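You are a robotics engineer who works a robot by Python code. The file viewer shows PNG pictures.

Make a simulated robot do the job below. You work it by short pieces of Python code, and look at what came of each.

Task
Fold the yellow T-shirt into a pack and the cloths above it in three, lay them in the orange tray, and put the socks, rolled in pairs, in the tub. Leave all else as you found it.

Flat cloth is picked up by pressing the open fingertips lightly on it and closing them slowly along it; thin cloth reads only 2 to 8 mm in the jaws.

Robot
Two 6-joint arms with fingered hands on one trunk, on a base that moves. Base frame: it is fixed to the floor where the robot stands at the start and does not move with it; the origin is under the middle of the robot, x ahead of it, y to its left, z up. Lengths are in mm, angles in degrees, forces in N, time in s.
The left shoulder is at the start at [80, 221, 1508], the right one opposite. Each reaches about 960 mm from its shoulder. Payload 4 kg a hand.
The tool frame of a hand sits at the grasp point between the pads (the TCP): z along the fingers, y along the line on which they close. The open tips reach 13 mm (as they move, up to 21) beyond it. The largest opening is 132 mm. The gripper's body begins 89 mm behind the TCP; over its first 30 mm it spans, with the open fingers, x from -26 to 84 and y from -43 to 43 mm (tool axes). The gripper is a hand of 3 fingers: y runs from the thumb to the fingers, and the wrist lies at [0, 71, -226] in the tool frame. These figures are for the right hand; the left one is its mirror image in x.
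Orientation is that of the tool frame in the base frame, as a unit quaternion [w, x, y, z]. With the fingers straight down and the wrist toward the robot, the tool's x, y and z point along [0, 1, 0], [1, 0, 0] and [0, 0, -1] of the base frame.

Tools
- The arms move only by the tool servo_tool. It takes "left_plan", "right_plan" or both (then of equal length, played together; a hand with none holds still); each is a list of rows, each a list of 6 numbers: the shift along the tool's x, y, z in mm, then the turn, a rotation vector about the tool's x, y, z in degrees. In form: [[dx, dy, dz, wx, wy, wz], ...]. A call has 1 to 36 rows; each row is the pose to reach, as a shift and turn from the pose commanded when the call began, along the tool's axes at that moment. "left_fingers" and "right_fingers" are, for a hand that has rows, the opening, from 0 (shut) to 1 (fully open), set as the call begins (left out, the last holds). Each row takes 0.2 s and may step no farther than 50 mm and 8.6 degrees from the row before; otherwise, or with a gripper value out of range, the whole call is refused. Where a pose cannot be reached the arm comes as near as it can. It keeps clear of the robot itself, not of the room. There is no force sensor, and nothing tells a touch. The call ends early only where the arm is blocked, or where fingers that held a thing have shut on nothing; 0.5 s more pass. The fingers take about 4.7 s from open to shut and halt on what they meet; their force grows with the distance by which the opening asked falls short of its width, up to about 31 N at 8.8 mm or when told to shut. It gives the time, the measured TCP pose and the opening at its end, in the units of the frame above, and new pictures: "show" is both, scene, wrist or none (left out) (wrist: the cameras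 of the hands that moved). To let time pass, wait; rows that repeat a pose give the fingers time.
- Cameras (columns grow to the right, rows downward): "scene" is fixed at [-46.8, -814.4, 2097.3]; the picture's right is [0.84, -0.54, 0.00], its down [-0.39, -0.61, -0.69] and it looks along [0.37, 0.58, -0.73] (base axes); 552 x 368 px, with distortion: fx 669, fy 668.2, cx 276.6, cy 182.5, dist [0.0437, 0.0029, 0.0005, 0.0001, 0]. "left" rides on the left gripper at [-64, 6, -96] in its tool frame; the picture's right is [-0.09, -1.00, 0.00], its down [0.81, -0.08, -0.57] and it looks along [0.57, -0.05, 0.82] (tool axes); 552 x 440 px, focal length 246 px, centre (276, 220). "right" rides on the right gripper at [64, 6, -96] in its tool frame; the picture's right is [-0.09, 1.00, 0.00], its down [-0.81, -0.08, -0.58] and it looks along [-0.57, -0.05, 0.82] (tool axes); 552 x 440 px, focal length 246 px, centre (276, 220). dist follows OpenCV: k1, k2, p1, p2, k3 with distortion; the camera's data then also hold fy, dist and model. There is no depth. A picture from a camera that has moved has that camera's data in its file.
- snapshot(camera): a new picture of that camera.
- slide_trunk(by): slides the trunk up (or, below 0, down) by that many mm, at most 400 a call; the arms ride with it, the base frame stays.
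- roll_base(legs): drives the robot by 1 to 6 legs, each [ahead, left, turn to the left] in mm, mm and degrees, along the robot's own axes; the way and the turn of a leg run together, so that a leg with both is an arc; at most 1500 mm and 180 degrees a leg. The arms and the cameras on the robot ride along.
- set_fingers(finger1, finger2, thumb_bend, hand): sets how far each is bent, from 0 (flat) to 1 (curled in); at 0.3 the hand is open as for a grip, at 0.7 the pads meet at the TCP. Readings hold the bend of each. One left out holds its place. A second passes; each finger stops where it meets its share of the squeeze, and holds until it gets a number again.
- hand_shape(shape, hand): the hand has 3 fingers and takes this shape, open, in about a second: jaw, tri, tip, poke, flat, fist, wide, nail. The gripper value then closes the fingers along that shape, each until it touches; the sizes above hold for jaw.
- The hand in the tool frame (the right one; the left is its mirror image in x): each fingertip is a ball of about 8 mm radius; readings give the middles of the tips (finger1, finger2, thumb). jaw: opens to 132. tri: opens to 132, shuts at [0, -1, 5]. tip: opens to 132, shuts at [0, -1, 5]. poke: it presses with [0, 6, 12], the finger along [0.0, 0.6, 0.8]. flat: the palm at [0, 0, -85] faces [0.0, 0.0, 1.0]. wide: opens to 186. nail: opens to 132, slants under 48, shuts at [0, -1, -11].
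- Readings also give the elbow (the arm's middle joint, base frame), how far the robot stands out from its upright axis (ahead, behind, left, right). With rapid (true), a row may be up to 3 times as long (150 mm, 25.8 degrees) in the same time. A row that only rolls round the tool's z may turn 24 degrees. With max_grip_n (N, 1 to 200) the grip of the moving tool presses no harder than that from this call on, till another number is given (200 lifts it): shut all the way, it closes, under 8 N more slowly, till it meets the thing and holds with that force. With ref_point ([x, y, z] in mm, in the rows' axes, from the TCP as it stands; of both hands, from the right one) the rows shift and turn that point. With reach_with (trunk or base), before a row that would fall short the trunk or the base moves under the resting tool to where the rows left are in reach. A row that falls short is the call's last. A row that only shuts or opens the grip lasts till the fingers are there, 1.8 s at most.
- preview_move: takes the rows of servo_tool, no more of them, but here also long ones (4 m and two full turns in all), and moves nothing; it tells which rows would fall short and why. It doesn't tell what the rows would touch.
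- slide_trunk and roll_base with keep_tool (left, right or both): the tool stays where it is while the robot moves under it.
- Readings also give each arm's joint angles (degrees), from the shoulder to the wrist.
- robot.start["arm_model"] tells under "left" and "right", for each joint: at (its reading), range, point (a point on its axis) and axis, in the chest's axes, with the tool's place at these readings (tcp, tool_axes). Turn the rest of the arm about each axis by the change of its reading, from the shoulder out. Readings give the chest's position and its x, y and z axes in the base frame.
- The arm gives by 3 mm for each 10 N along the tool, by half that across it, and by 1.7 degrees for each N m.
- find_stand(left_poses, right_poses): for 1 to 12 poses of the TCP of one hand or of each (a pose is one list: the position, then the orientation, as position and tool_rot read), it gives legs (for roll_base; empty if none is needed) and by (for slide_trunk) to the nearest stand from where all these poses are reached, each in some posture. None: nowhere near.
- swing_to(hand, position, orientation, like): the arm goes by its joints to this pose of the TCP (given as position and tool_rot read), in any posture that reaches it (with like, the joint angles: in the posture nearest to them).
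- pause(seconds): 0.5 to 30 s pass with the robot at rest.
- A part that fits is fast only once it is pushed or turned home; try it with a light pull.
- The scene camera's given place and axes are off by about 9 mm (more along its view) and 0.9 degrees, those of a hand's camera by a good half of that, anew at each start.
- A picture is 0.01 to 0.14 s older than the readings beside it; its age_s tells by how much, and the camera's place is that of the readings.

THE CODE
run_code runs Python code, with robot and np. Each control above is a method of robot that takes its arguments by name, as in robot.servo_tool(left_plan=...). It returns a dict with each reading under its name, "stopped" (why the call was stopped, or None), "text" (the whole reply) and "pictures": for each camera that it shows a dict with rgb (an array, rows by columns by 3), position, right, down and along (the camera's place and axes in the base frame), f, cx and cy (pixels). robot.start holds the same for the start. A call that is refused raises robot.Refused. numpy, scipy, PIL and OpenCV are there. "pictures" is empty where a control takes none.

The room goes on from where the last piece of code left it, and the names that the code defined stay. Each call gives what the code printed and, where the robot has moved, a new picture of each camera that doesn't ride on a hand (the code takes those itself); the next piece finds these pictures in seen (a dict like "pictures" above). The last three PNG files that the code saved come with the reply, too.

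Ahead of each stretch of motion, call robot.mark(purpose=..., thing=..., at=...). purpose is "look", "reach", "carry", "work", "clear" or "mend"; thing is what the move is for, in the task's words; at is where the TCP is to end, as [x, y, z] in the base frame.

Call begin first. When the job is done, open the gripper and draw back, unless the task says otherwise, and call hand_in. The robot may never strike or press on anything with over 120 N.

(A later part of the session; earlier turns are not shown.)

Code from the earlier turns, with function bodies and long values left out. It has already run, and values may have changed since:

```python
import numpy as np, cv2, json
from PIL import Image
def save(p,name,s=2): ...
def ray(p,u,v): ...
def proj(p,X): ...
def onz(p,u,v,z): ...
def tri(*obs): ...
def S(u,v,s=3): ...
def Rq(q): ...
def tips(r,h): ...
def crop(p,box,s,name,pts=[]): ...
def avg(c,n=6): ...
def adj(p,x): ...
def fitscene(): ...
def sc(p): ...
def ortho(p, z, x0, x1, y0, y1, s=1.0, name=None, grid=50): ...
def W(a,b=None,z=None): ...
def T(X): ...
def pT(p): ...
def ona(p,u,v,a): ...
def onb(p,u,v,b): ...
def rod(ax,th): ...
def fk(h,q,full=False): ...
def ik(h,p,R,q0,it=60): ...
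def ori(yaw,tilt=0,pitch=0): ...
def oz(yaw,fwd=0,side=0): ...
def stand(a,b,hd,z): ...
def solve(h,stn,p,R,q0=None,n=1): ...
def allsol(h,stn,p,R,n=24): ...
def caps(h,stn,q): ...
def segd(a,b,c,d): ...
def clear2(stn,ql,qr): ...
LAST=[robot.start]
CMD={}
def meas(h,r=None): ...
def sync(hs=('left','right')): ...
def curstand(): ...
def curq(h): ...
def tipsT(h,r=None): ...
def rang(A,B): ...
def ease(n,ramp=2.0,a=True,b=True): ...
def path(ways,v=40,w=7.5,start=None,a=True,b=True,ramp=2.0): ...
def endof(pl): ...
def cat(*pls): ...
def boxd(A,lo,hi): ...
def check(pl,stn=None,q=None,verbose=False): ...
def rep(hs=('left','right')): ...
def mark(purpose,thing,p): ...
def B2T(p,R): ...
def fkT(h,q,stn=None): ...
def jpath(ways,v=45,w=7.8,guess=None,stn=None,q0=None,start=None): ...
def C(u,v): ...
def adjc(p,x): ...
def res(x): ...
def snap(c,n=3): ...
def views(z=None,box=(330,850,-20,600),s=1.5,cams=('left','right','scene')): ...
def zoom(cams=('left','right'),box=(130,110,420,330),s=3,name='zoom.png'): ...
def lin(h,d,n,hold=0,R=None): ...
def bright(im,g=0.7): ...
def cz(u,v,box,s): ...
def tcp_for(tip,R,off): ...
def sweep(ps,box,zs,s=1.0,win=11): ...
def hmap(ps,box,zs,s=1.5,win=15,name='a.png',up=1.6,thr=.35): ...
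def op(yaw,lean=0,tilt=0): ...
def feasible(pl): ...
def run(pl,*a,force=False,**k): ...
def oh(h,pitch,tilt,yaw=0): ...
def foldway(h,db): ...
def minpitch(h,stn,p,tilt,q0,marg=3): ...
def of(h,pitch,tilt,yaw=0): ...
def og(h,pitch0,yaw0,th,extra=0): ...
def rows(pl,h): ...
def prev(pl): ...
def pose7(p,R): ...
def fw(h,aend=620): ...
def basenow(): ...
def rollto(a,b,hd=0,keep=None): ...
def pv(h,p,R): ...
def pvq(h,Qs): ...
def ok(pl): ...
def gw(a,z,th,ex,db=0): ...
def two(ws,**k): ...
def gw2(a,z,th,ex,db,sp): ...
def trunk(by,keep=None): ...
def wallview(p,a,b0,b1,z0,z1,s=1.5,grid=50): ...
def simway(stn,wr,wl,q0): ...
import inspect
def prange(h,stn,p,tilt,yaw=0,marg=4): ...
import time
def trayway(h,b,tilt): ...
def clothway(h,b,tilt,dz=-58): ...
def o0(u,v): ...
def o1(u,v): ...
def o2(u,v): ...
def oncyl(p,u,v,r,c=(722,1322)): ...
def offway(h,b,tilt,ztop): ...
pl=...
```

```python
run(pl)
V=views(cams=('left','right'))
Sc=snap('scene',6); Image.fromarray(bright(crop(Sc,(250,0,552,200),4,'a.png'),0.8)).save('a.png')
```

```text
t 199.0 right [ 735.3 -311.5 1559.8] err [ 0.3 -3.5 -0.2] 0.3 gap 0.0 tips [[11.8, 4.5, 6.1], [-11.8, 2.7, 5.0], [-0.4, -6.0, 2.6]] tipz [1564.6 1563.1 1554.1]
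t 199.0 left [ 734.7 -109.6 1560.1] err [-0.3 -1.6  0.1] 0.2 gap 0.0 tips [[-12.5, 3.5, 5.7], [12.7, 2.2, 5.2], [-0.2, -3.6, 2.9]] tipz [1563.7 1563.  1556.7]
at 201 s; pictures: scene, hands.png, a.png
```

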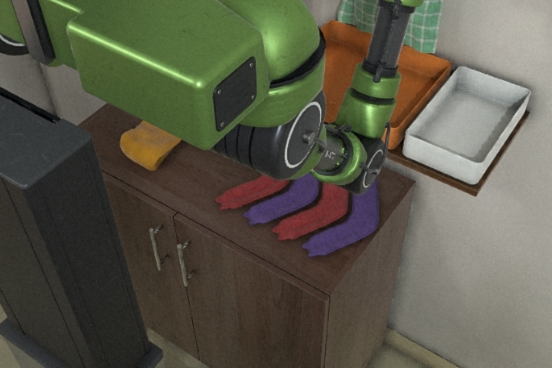

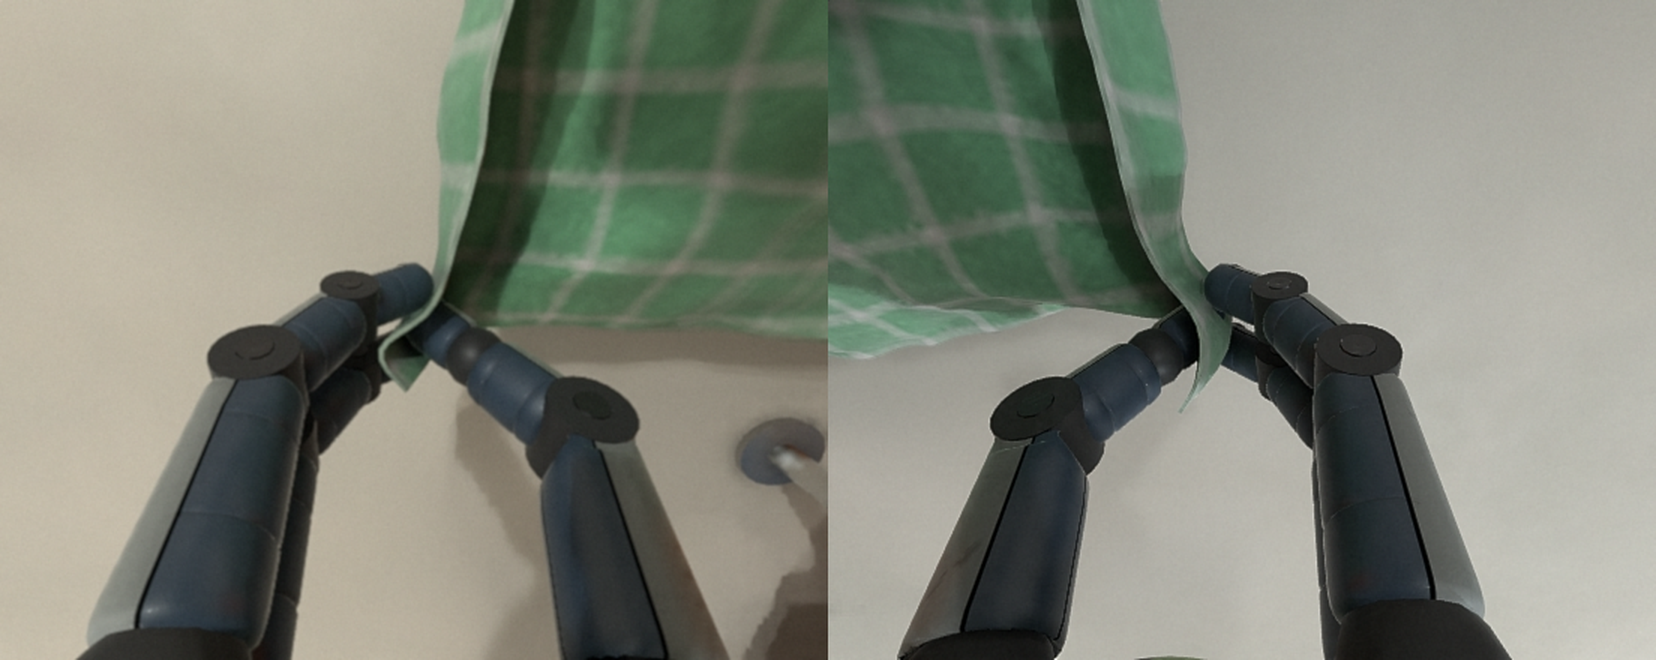

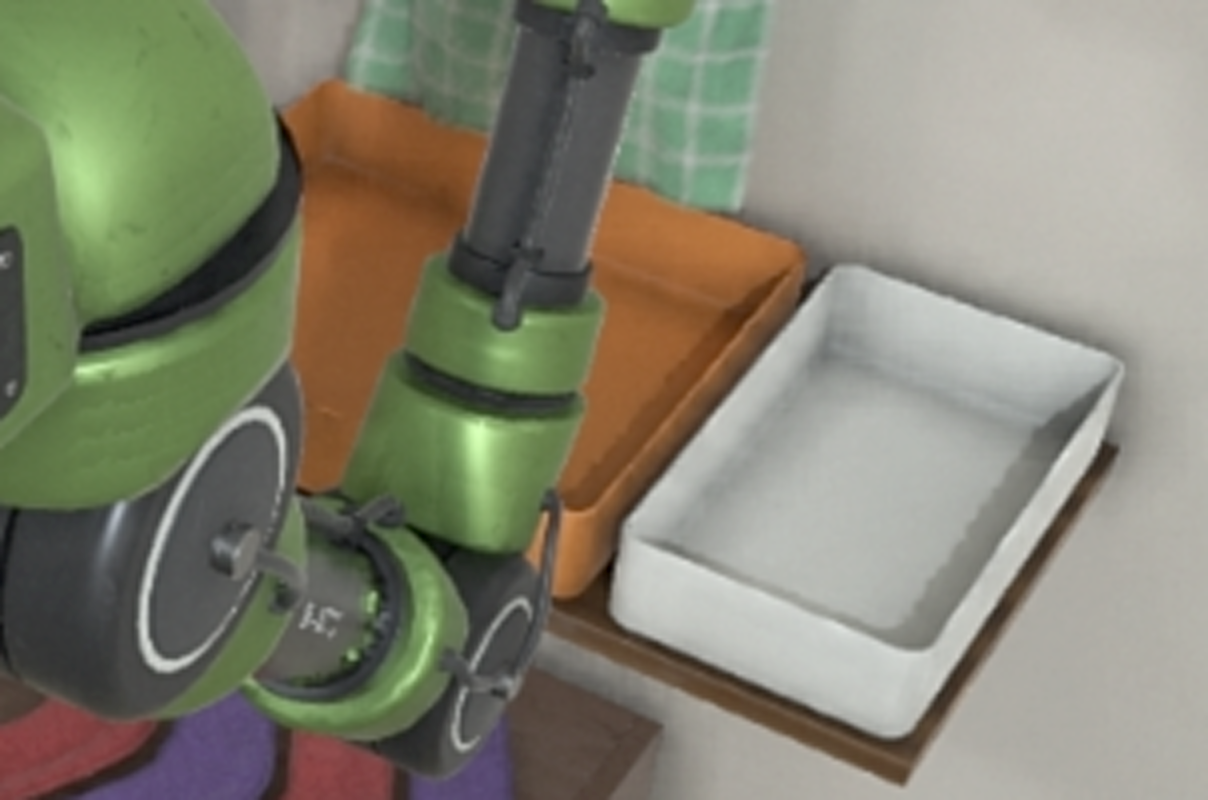

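```python
bs=(250,0,552,200)
for uv in ((740,212),(350,85),(490,132),(615,180)):
    print([ona(Sc,*cz(*uv,bs,4),a).round().tolist() for a in (745,760,775,790)])
print('rim',[onz(Sc,*cz(*uv,bs,4),1210).round().tolist() for uv in ((800,245),(328,80),(580,515))])
print('floor',[onz(Sc,*cz(*uv,bs,4),1152).round().tolist() for uv in ((735,310),(600,262),(325,160))])
# both hand cameras: stripe crossings
Ls=V['left']; Rs=V['right']
for uv in ((610,180),(713,185),(590,265),(668,270),(630,75),(745,72)): print('L',[ona(Ls,*C(*uv),a).round().tolist() for a in (750,760,770)])
```

```text
[[745.0, -343.0, 1273.0], [760.0, -338.0, 1262.0], [775.0, -333.0, 1251.0], [790.0, -328.0, 1240.0]]
[[745.0, -111.0, 1265.0], [760.0, -103.0, 1254.0], [775.0, -95.0, 1243.0], [790.0, -87.0, 1232.0]]
[[745.0, -198.0, 1267.0], [760.0, -191.0, 1256.0], [775.0, -184.0, 1245.0], [790.0, -177.0, 1234.0]]
[[745.0, -273.0, 1266.0], [760.0, -267.0, 1254.0], [775.0, -261.0, 1243.0], [790.0, -255.0, 1232.0]]
rim [[821.0, -354.0, 1210.0], [816.0, -57.0, 1210.0], [561.0, -357.0, 1210.0]]
floor [[823.0, -325.0, 1152.0], [821.0, -241.0, 1152.0], [820.0, -56.0, 1152.0]]
L [[750.0, -158.0, 1506.0], [760.0, -159.0, 1502.0], [770.0, -159.0, 1498.0]]
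L [[750.0, -159.0, 1475.0], [760.0, -160.0, 1469.0], [770.0, -160.0, 1462.0]]
L [[750.0, -132.0, 1506.0], [760.0, -130.0, 1502.0], [770.0, -129.0, 1497.0]]
L [[750.0, -132.0, 1480.0], [760.0, -131.0, 1474.0], [770.0, -130.0, 1468.0]]
L [[750.0, -185.0, 1507.0], [760.0, -188.0, 1503.0], [770.0, -191.0, 1499.0]]
L [[750.0, -188.0, 1477.0], [760.0, -191.0, 1470.0], [770.0, -194.0, 1464.0]]
at 201 s; pictures: none, as the robot has not moved
```

```python
from scipy.optimize import minimize
def simfold(traj,ell=18,Lf=322,N=64,floor=1153,mu=0.6,step=8):
    """traj: [(a,z,pitch)] of the TCP. returns list of shapes"""
    h=Lf/N; B=ell**3; P=[np.array(traj[0],float)]
    for p in traj[1:]:
        p=np.array(p,float); n=max(1,int(np.linalg.norm(p[:2]-P[-1][:2])/step)); q=P[-1]; P+=[q+(p-q)*(i+1)/n for i in range(n)]
    th=np.full(N,-np.pi/2); out=[]; xa=None; nf=np.zeros(N); kf=40.
    def pos(th,p):
        t0=np.radians(p[2]-90); return p[0]+8*np.cos(t0)+np.cumsum(h*np.cos(th)), p[1]+8*np.sin(t0)+np.cumsum(h*np.sin(th)),t0
    for p in P:
        def E(th):
            x,z,t0=pos(th,p); d=np.diff(np.r_[t0,th]); e=.5*B/h*(d@d); g=B/h*(d-np.r_[d[1:],0])
            pen=np.minimum(z-floor,0); e+=h*(z-floor).sum()+.5*kf*(pen@pen); gz=h+kf*pen; gx=np.zeros(N)
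            if xa is not None:
                u=x-xa; s=np.sqrt(u*u+0.04); e+=(mu*nf*s).sum(); gx=mu*nf*u/s
            g=g+h*(-np.sin(th)*np.cumsum(gx[::-1])[::-1]+np.cos(th)*np.cumsum(gz[::-1])[::-1]); return e,g
        th=minimize(E,th,jac=True,method='L-BFGS-B',options=dict(maxiter=1500,maxcor=30,ftol=1e-11,gtol=1e-2)).x
        x,z,_=pos(th,p); xa=x.copy(); nf=np.minimum(-kf*np.minimum(z-floor,0),6*h); nf=np.where(z<floor+0.5,np.maximum(nf,h),nf); out.append((p,x,z))
    return out
def drawsim(out,name='sim.png',every=4):
    im=np.full((800,700,3),255,'uint8'); f=lambda x,z:(np.c_[(x-560)*2.2,790-(z-1145)*2.2]).astype(int)
    for i,(p,x,z) in enumerate(out):
        if i%every==0 or i==len(out)-1: cv2.polylines(im,[f(np.r_[p[0],x],np.r_[p[1],z])],False,(255,0,0) if i==len(out)-1 else (150,150,200),1)
    cv2.line(im,(int(258*2.2),790),(int(258*2.2),650),(0,0,0),1); Image.fromarray(im).save(name)
def creases(out,Lf=322,g=23):
    p,x,z=out[-1]; d=np.sign(np.diff(x)); k=np.where(d[1:]!=d[:-1])[0]+1
    return [(round(g+(i+1)*Lf/len(x)),round(x[i])) for i in k],'end',round(x[-1]),'grip',p[0]
t0=time.time()
for ell in (14,22):
    o=simfold([(785,1490,86),(775,1470,85),(650,1345,75),(790,1240,58),(715,1178,50)],ell); print(ell,creases(o),time.time()-t0); drawsim(o,'sim%d.png'%ell)
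```

```text
14 ([(98, 780), (219, 666)], 'end', 788, 'grip', np.float64(715.0)) 0.4283897876739502
22 ([(93, 786), (224, 675)], 'end', 793, 'grip', np.float64(715.0)) 0.7709834575653076
at 201 s; pictures: sim14.png, sim22.png
```

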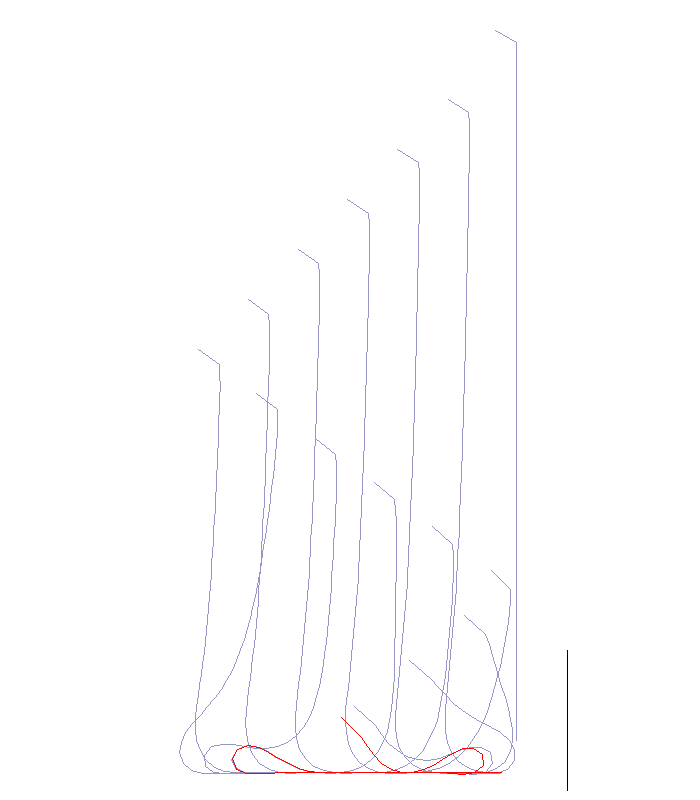

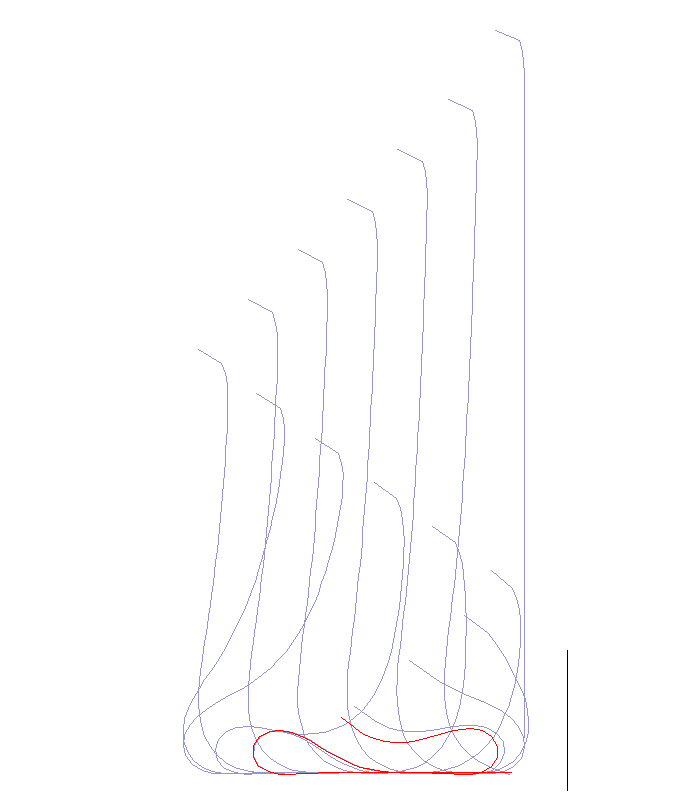

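```python
for tj in ([(775,1490,86),(770,1470,85),(665,1365,76),(785,1255,60),(700,1178,50)],[(775,1490,86),(770,1470,85),(660,1360,76),(785,1258,60),(745,1222,55),(700,1178,50)]):
  for ell in (14,22):
    o=simfold(tj,ell); print(ell,creases(o))
def both(ws,bc=-207,half=100,tr=12,tl=15,**k):
    return path({'right':[([a,bc-half,z],oh('right',p,tr)) for a,z,p in ws],'left':[([a,bc+half,z],oh('left',p,tl)) for a,z,p in ws]},**k)
pl=both([(762,1520,90),(770,1474,85)],v=25)
check(pl)
if ok(pl):
    mark('work','green cloth',[770,-307,1474]); run(pl)
    Sc=snap('scene',6); Image.fromarray(bright(crop(Sc,bs,4,'a.png'),0.8)).save('a.png')
```

```text
14 ([(114, 784), (234, 674)], 'end', 783, 'grip', np.float64(700.0))
22 ([(114, 786), (234, 681)], 'end', 787, 'grip', np.float64(700.0))
14 ([(114, 782), (229, 673)], 'end', 783, 'grip', np.float64(700.0))
22 ([(114, 785), (234, 680)], 'end', 787, 'grip', np.float64(700.0))
rows 6 {'right': [0.0, 0.0, 11.9, 2.7], 'left': [0.0, 0.0, 14.1, 2.6]} arms 78 {'shelf': (181, 'r', 1, 5), 'trayfront': (140, 'r', 1, 5), 'wall': (39, 'r', 5, 5), 'top': (418, 'r', 1, 5), 'rail': (129, 'l', 4, 5), 'trayleft': (147, 'l', 1, 5), 'trayright': (140, 'r', 1, 5)}
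   q {'right': [-3.0, 35.0, 112.0, 8.0, -102.0, -4.0], 'left': [-14.0, 36.0, 108.0, 2.0, -100.0, 1.0]}
t 203.7 right [ 770.4 -308.2 1473.6] err [ 0.4 -1.2 -0.4] 0.3 gap 0.0 tips [[11.8, 4.5, 6.1], [-11.8, 2.7, 5.0], [-0.4, -6.0, 2.6]] tipz [1477.9 1475.6 1467.4]
t 203.7 left [ 770.5 -108.4 1474. ] err [ 0.5 -1.4  0. ] 0.3 gap 0.0 tips [[-12.5, 3.5, 5.7], [12.7, 2.2, 5.2], [-0.1, -3.1, 3.1]] tipz [1477.2 1475.5 1470.7]
at 204 s; pictures: scene, a.png
```

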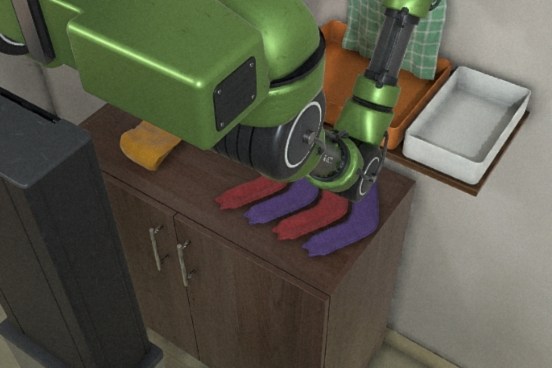

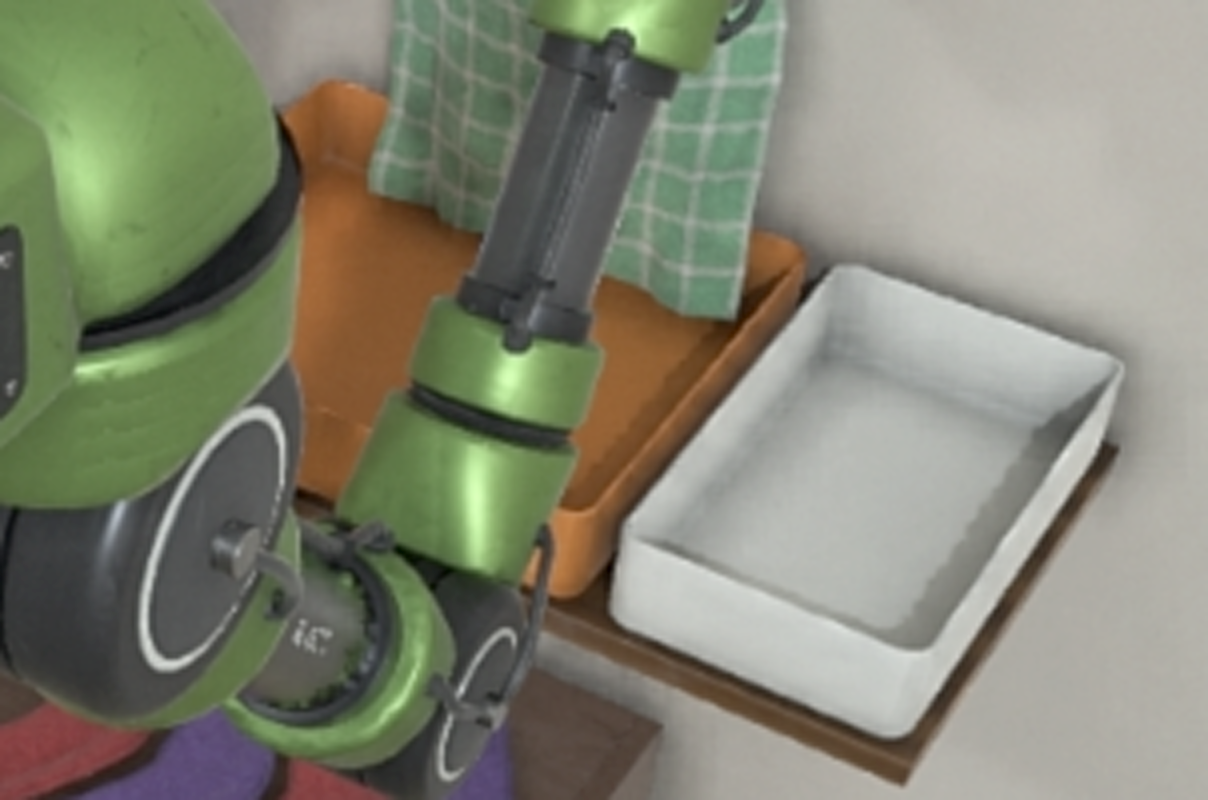

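```python
for uv in ((737,318),(682,314),(370,190),(445,222)):
    print([onz(Sc,*cz(*uv,bs,4),z).round().tolist() for z in (1153,1160,1170,1180)])
Sc1=Sc
```

```text
[[815.0, -329.0, 1153.0], [807.0, -332.0, 1160.0], [794.0, -336.0, 1170.0], [782.0, -340.0, 1180.0]]
[[802.0, -302.0, 1153.0], [793.0, -305.0, 1160.0], [781.0, -310.0, 1170.0], [768.0, -314.0, 1180.0]]
[[807.0, -95.0, 1153.0], [798.0, -100.0, 1160.0], [786.0, -107.0, 1170.0], [773.0, -113.0, 1180.0]]
[[804.0, -148.0, 1153.0], [795.0, -152.0, 1160.0], [783.0, -159.0, 1170.0], [770.0, -165.0, 1180.0]]
at 204 s; pictures: none, as the robot has not moved
```

```python
pl=both([(752,1455,84),(660,1357,77)],bc=-204,v=22)
check(pl)
if ok(pl):
    run(pl)
    Sc=snap('scene',6); Image.fromarray(bright(crop(Sc,bs,4,'a.png'),0.8)).save('a.png'); V=views(cams=('left','right'))
```

```text
rows 9 {'right': [0.0, 0.0, 10.2, 2.7], 'left': [0.0, 0.0, 12.1, 2.7]} arms 78 {'shelf': (173, 'r', 5, 8), 'trayfront': (125, 'r', 4, 8), 'wall': (45, 'r', 5, 0), 'top': (373, 'r', 1, 8), 'rail': (85, 'l', 5, 7), 'trayleft': (119, 'l', 5, 8), 'trayright': (121, 'r', 5, 8)}
   q {'right': [-4.0, 14.0, 128.0, 7.0, -105.0, -3.0], 'left': [-17.0, 16.0, 124.0, 1.0, -103.0, 4.0]}
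t 206.3 right [ 660.3 -304.2 1356.8] err [ 0.3 -0.2 -0.2] 0.3 gap 0.0 tips [[11.8, 4.5, 6.1], [-11.8, 2.7, 5.0], [-0.4, -6.0, 2.6]] tipz [1360.5 1357.7 1350.4]
t 206.3 left [ 660.4 -104.9 1357. ] err [ 0.4 -0.9  0. ] 0.4 gap 0.0 tips [[-12.5, 3.5, 5.7], [12.7, 2.2, 5.2], [-0.1, -3.1, 3.1]] tipz [1359.9 1357.4 1353.3]
at 207 s; pictures: scene, a.png, hands.png
```

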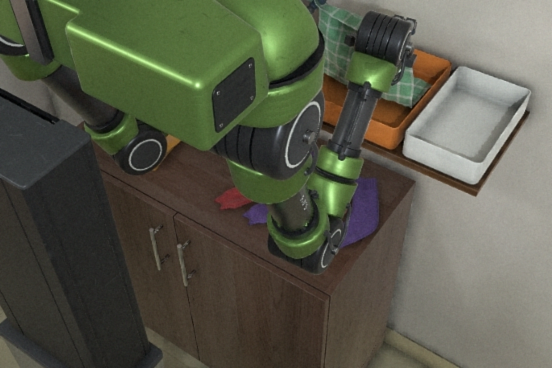

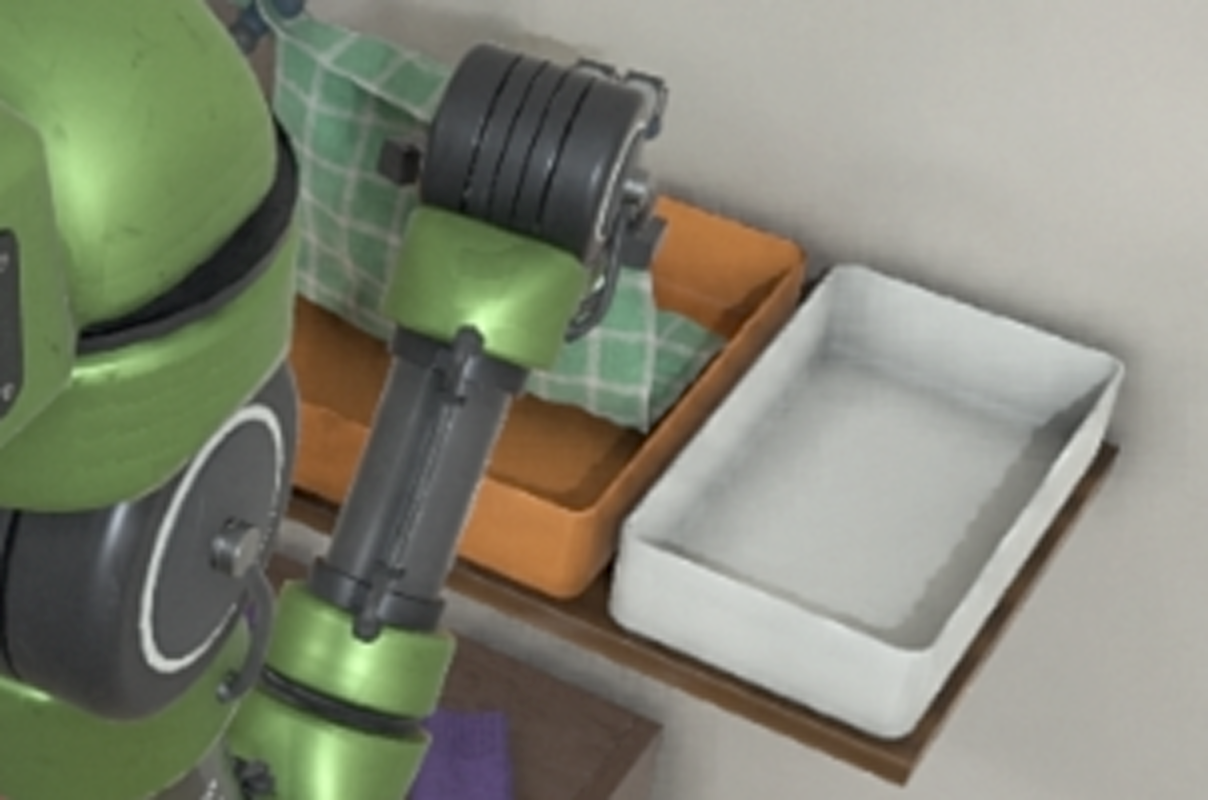

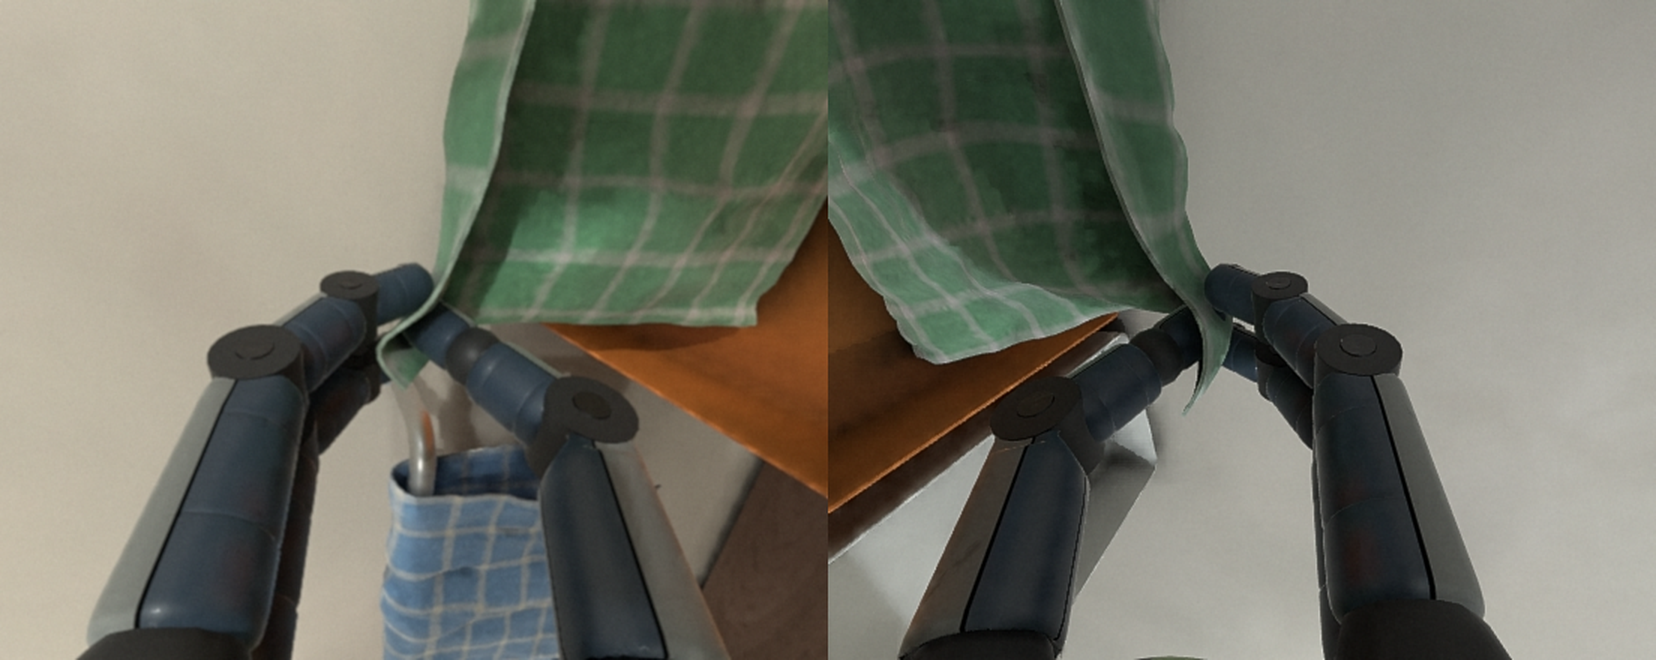

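```python
for uv in ((725,342),(685,315),(645,432),(530,392),(298,295)):
    print([onz(Sc,*cz(*uv,bs,4),z).round().tolist() for z in (1154,1160,1170)])
for uv in ((757,322),(826,205)): print('L',[onz(V['left'],*C(*uv),z).round().tolist() for z in (1155,1165,1175)])
for uv in ((925,360),(830,225)): print('R',[onz(V['right'],*C(*uv),z).round().tolist() for z in (1155,1165,1175)])
o=simfold([(770,1474,85),(752,1455,84),(660,1357,77)],18); p,x,z=o[-1]; print(np.c_[x,z][::3].round().tolist())
```

```text
[[791.0, -333.0, 1154.0], [784.0, -336.0, 1160.0], [771.0, -340.0, 1170.0]]
[[801.0, -304.0, 1154.0], [793.0, -307.0, 1160.0], [781.0, -311.0, 1170.0]]
[[698.0, -331.0, 1154.0], [691.0, -334.0, 1160.0], [680.0, -338.0, 1170.0]]
[[693.0, -264.0, 1154.0], [687.0, -267.0, 1160.0], [675.0, -272.0, 1170.0]]
[[696.0, -113.0, 1154.0], [690.0, -117.0, 1160.0], [678.0, -124.0, 1170.0]]
L [[693.0, -93.0, 1155.0], [687.0, -96.0, 1165.0], [681.0, -98.0, 1175.0]]
L [[685.0, -155.0, 1155.0], [680.0, -154.0, 1165.0], [674.0, -154.0, 1175.0]]
R [[695.0, -343.0, 1155.0], [689.0, -339.0, 1165.0], [684.0, -336.0, 1175.0]]
R [[684.0, -262.0, 1155.0], [678.0, -262.0, 1165.0], [673.0, -262.0, 1175.0]]
[[670.0, 1351.0], [672.0, 1336.0], [671.0, 1321.0], [670.0, 1306.0], [669.0, 1291.0], [668.0, 1276.0], [667.0, 1261.0], [665.0, 1246.0], [663.0, 1231.0], [661.0, 1216.0], [658.0, 1201.0], [656.0, 1186.0], [656.0, 1171.0], [663.0, 1158.0], [677.0, 1153.0], [692.0, 1153.0], [707.0, 1153.0], [722.0, 1153.0], [737.0, 1153.0], [753.0, 1153.0], [768.0, 1153.0], [783.0, 1153.0]]
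at 207 s; pictures: none, as the robot has not moved
```

```python
src=inspect.getsource(simfold).replace('step=8):','step=8,lead=8):').replace('p[0]+8*np','p[0]+lead*np').replace('p[1]+8*np','p[1]+lead*np')
exec(src)
pre=[(770,1474,85),(752,1455,84),(660,1357,77)]
for ell in (8,12):
    o=simfold(pre,ell,Lf=308,lead=24,N=90); p,x,z=o[-1]; print(ell,round(x.min()),round(x[-1]))
    for post in ([(785,1255,60),(750,1220,55),(706,1178,50)],[(668,1340,76),(780,1250,60),(750,1220,55),(706,1178,50)],[(668,1340,76),(775,1255,60),(750,1220,55),(706,1178,50)]):
        o=simfold(pre+post,ell,Lf=308,lead=24,N=90); print('   ',creases(o,308,39))
drawsim(o)
```

```text
8 671 783
    ([(118, 797), (241, 679)], 'end', 783, 'grip', np.float64(706.0))
    ([(111, 790), (234, 672)], 'end', 783, 'grip', np.float64(706.0))
    ([(111, 791), (234, 673)], 'end', 783, 'grip', np.float64(706.0))
12 670 785
    ([(118, 796), (241, 681)], 'end', 785, 'grip', np.float64(706.0))
    ([(114, 792), (237, 678)], 'end', 785, 'grip', np.float64(706.0))
    ([(114, 792), (237, 677)], 'end', 785, 'grip', np.float64(706.0))
at 207 s; pictures: sim.png
```

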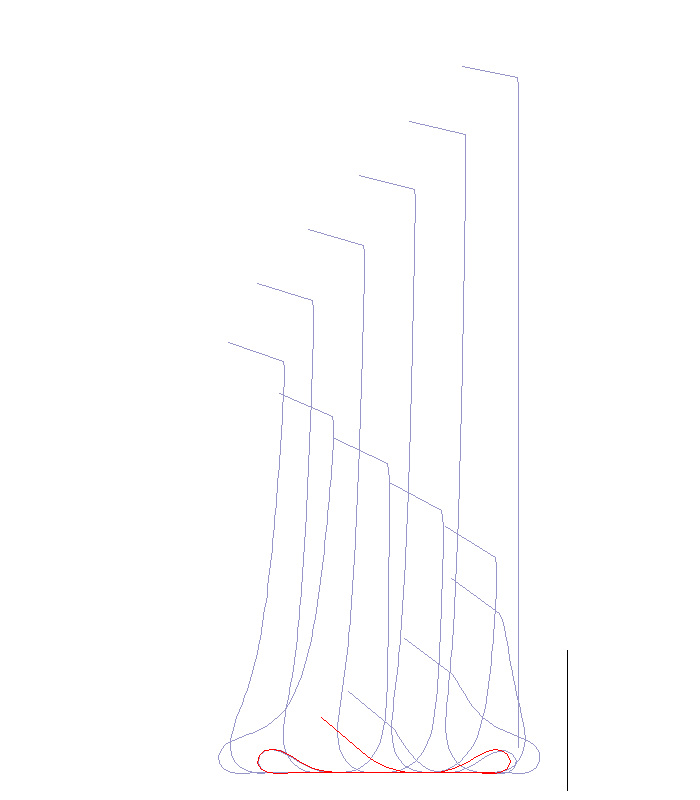

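```python
pl=both([(668,1337,76),(778,1248,60)],bc=-203,v=22)
check(pl)
if ok(pl):
    run(pl)
    Sc=snap('scene',6); Image.fromarray(bright(crop(Sc,bs,4,'a.png'),0.8)).save('a.png'); V=views(cams=('left','right'))
```

```text
rows 9 {'right': [0.0, 0.0, 11.4, 6.3], 'left': [0.0, 0.0, 13.3, 6.3]} arms 78 {'shelf': (70, 'l', 5, 8), 'trayfront': (75, 'l', 4, 4), 'wall': (29, 'l', 5, 8), 'top': (373, 'r', 1, 0), 'rail': (34, 'l', 4, 8), 'trayleft': (24, 'l', 5, 8), 'trayright': (32, 'r', 5, 8)}
   q {'right': [-3.0, 30.0, 91.0, 8.0, -101.0, -4.0], 'left': [-12.0, 31.0, 88.0, 7.0, -98.0, 3.0]}
t 209.7 right [ 779.  -303.3 1247.4] err [ 1.  -0.3 -0.6] 0.2 gap 0.0 tips [[11.8, 4.5, 6.1], [-11.8, 2.7, 5.0], [-0.4, -6.0, 2.6]] tipz [1249.6 1246.  1240.9]
t 209.7 left [ 777.8 -103.5 1248.3] err [-0.2 -0.5  0.3] 0.1 gap 0.0 tips [[-12.5, 3.5, 5.7], [12.7, 2.2, 5.2], [-0.1, -3.1, 3.1]] tipz [1250.2 1246.  1244.1]
at 210 s; pictures: scene, a.png, hands.png
```

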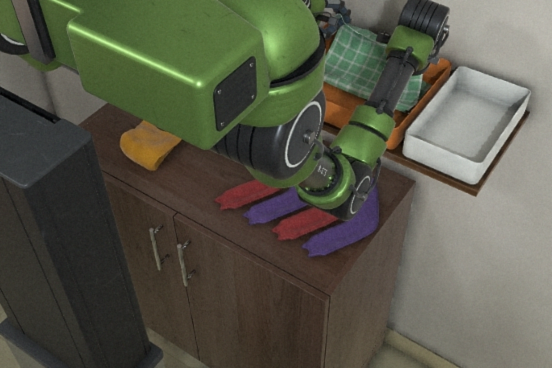

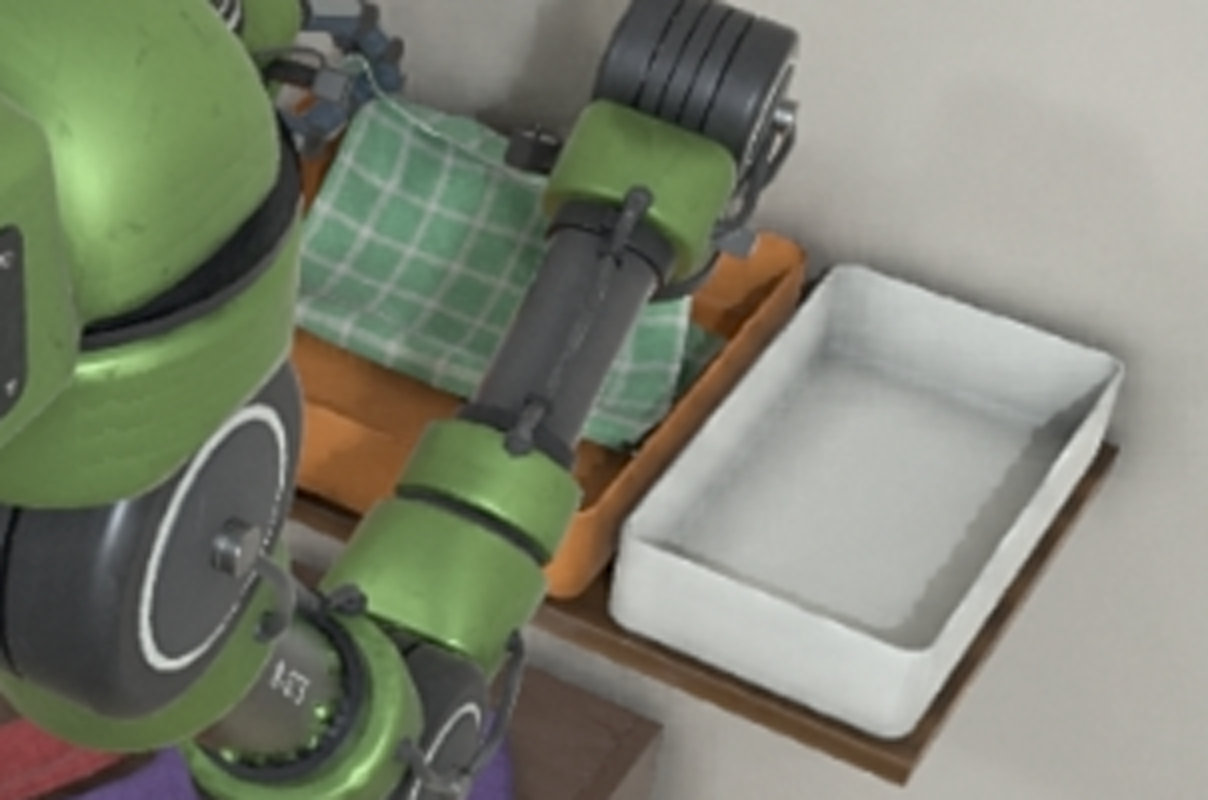

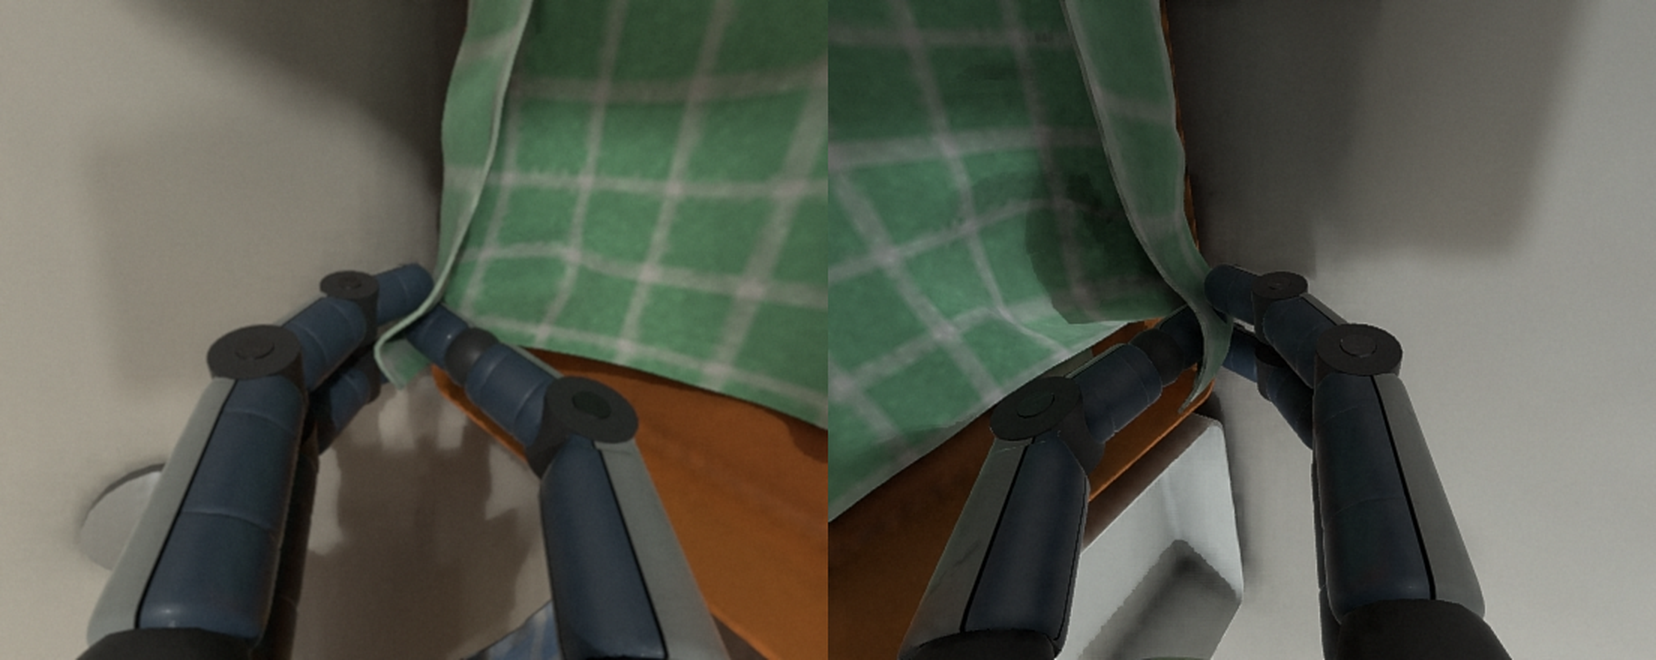

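```python
for uv in ((725,342),(632,450),(590,438),(470,395),(380,362),(298,327)):
    print([onz(Sc,*cz(*uv,bs,4),z).round().tolist() for z in (1154,1160,1170)])
b4=(318,10,440,125)
Image.fromarray(bright(crop(Sc,b4,9,'a.png'),0.8)).save('a.png')
```

```text
[[791.0, -333.0, 1154.0], [784.0, -336.0, 1160.0], [771.0, -340.0, 1170.0]]
[[681.0, -332.0, 1154.0], [674.0, -335.0, 1160.0], [663.0, -339.0, 1170.0]]
[[677.0, -309.0, 1154.0], [670.0, -312.0, 1160.0], [659.0, -316.0, 1170.0]]
[[673.0, -238.0, 1154.0], [666.0, -241.0, 1160.0], [655.0, -246.0, 1170.0]]
[[670.0, -183.0, 1154.0], [664.0, -186.0, 1160.0], [653.0, -192.0, 1170.0]]
[[672.0, -129.0, 1154.0], [665.0, -133.0, 1160.0], [654.0, -139.0, 1170.0]]
at 210 s; pictures: a.png
```

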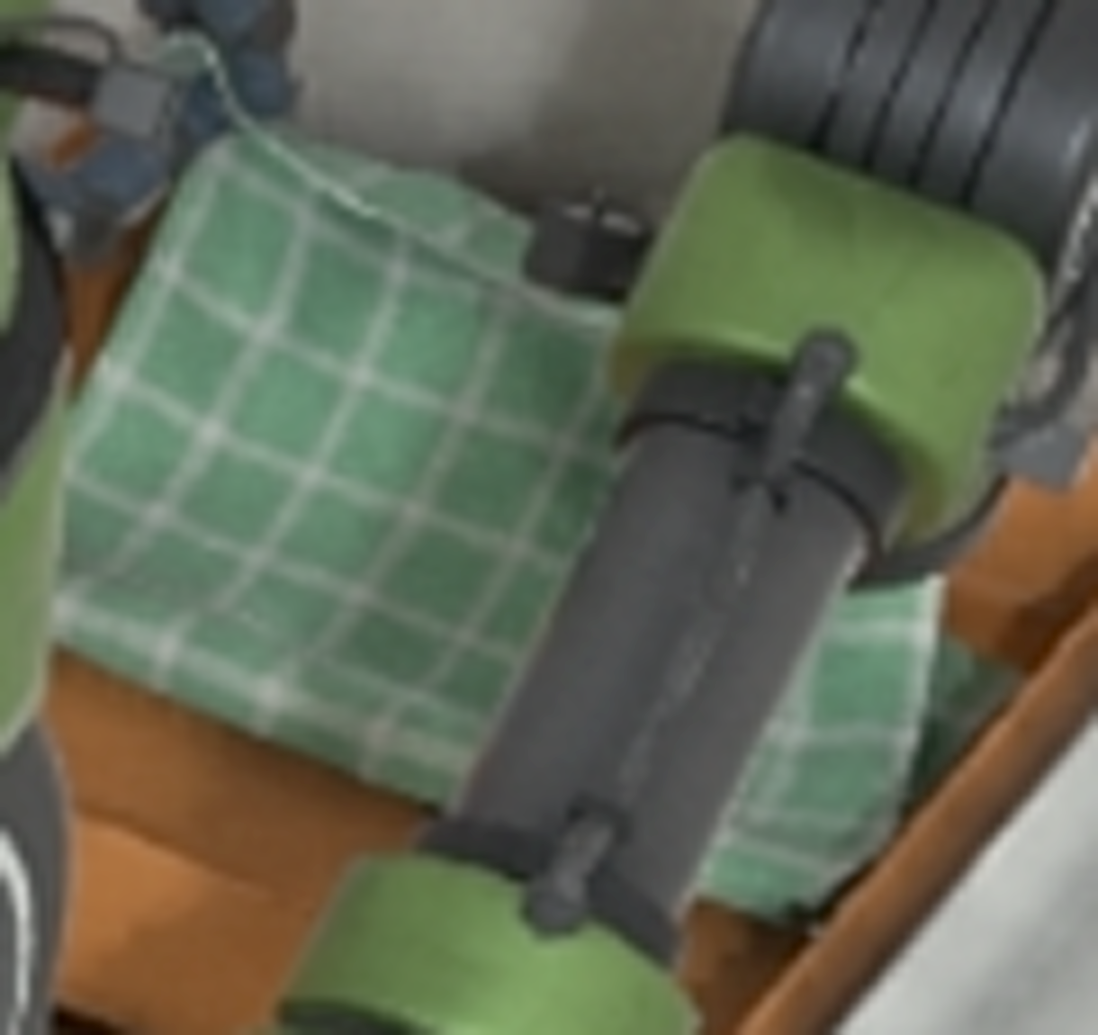

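```python
pl=both([(790,1288,64)],bc=-203,v=15)
check(pl)
if ok(pl):
    run(pl)
    Sc=snap('scene',6); Image.fromarray(bright(crop(Sc,bs,4,'a.png'),0.8)).save('a.png')
```

```text
rows 5 {'right': [0.0, 0.0, 14.1, 0.6], 'left': [0.0, 0.0, 16.7, 0.7]} arms 78 {'shelf': (74, 'r', 5, 0), 'trayfront': (97, 'r', 1, 0), 'wall': (17, 'l', 5, 4), 'top': (400, 'r', 1, 0), 'rail': (34, 'l', 4, 0), 'trayleft': (28, 'l', 5, 0), 'trayright': (35, 'r', 5, 0)}
   q {'right': [-3.0, 32.0, 93.0, 8.0, -101.0, -4.0], 'left': [-12.0, 33.0, 90.0, 7.0, -98.0, 2.0]}
t 211.3 right [ 791.5 -303.4 1287.6] err [ 1.5 -0.4 -0.4] 0.3 gap 0.0 tips [[11.8, 4.5, 6.1], [-11.8, 2.7, 5.0], [-0.4, -6.0, 2.6]] tipz [1290.1 1286.8 1281.1]
t 211.3 left [ 790.  -103.7 1287.7] err [-0.  -0.7 -0.3] 0.2 gap 0.0 tips [[-12.5, 3.5, 5.7], [11.7, 2.0, 4.5], [-0.1, -3.1, 3.1]] tipz [1289.9 1286.3 1283.6]
at 211 s; pictures: scene, a.png
```

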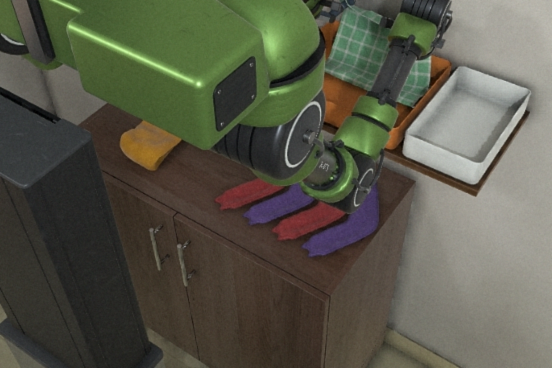

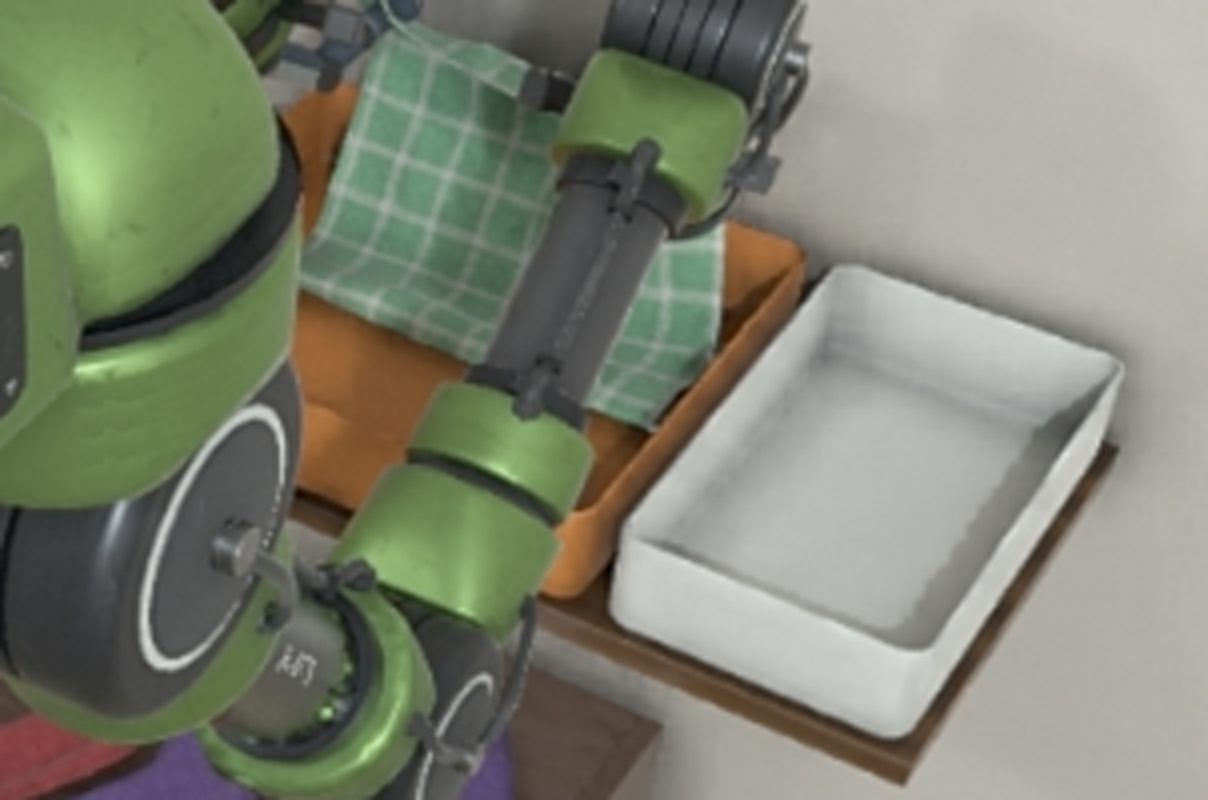

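```python
for uv in ((652,432),(590,408),(478,366),(380,325),(302,290)):
    print([onz(Sc,*cz(*uv,bs,4),z).round().tolist() for z in (1154,1160,1170)])
Image.fromarray(bright(crop(Sc,(318,0,440,115),9,'a.png'),0.8)).save('a.png')
pre=[(770,1474,85),(752,1455,84),(660,1357,77),(668,1337,76),(778,1248,60),(790,1288,64)]
for ell in (12,18):
    o=simfold(pre,ell,Lf=308,lead=24,N=90); print(ell,creases(o,308,39))
    for post in ([(785,1245,58),(755,1212,54),(715,1180,50)],[(775,1250,58),(750,1215,54),(715,1180,50)]):
        o=simfold(pre+post,ell,Lf=308,lead=24,N=90); print('   ',creases(o,308,39))
```

```text
[[700.0, -334.0, 1154.0], [693.0, -337.0, 1160.0], [682.0, -341.0, 1170.0]]
[[699.0, -298.0, 1154.0], [693.0, -300.0, 1160.0], [681.0, -305.0, 1170.0]]
[[697.0, -230.0, 1154.0], [690.0, -233.0, 1160.0], [679.0, -238.0, 1170.0]]
[[699.0, -166.0, 1154.0], [692.0, -170.0, 1160.0], [680.0, -176.0, 1170.0]]
[[702.0, -113.0, 1154.0], [695.0, -117.0, 1160.0], [683.0, -123.0, 1170.0]]
12 ([(46, 813), (251, 691)], 'end', 785, 'grip', np.float64(790.0))
    ([(125, 810), (251, 691)], 'end', 785, 'grip', np.float64(715.0))
    ([(125, 809), (251, 691)], 'end', 785, 'grip', np.float64(715.0))
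18 ([(53, 815), (255, 700)], 'end', 788, 'grip', np.float64(790.0))
    ([(128, 813), (255, 700)], 'end', 788, 'grip', np.float64(715.0))
    ([(128, 813), (255, 700)], 'end', 788, 'grip', np.float64(715.0))
at 211 s; pictures: a.png
```

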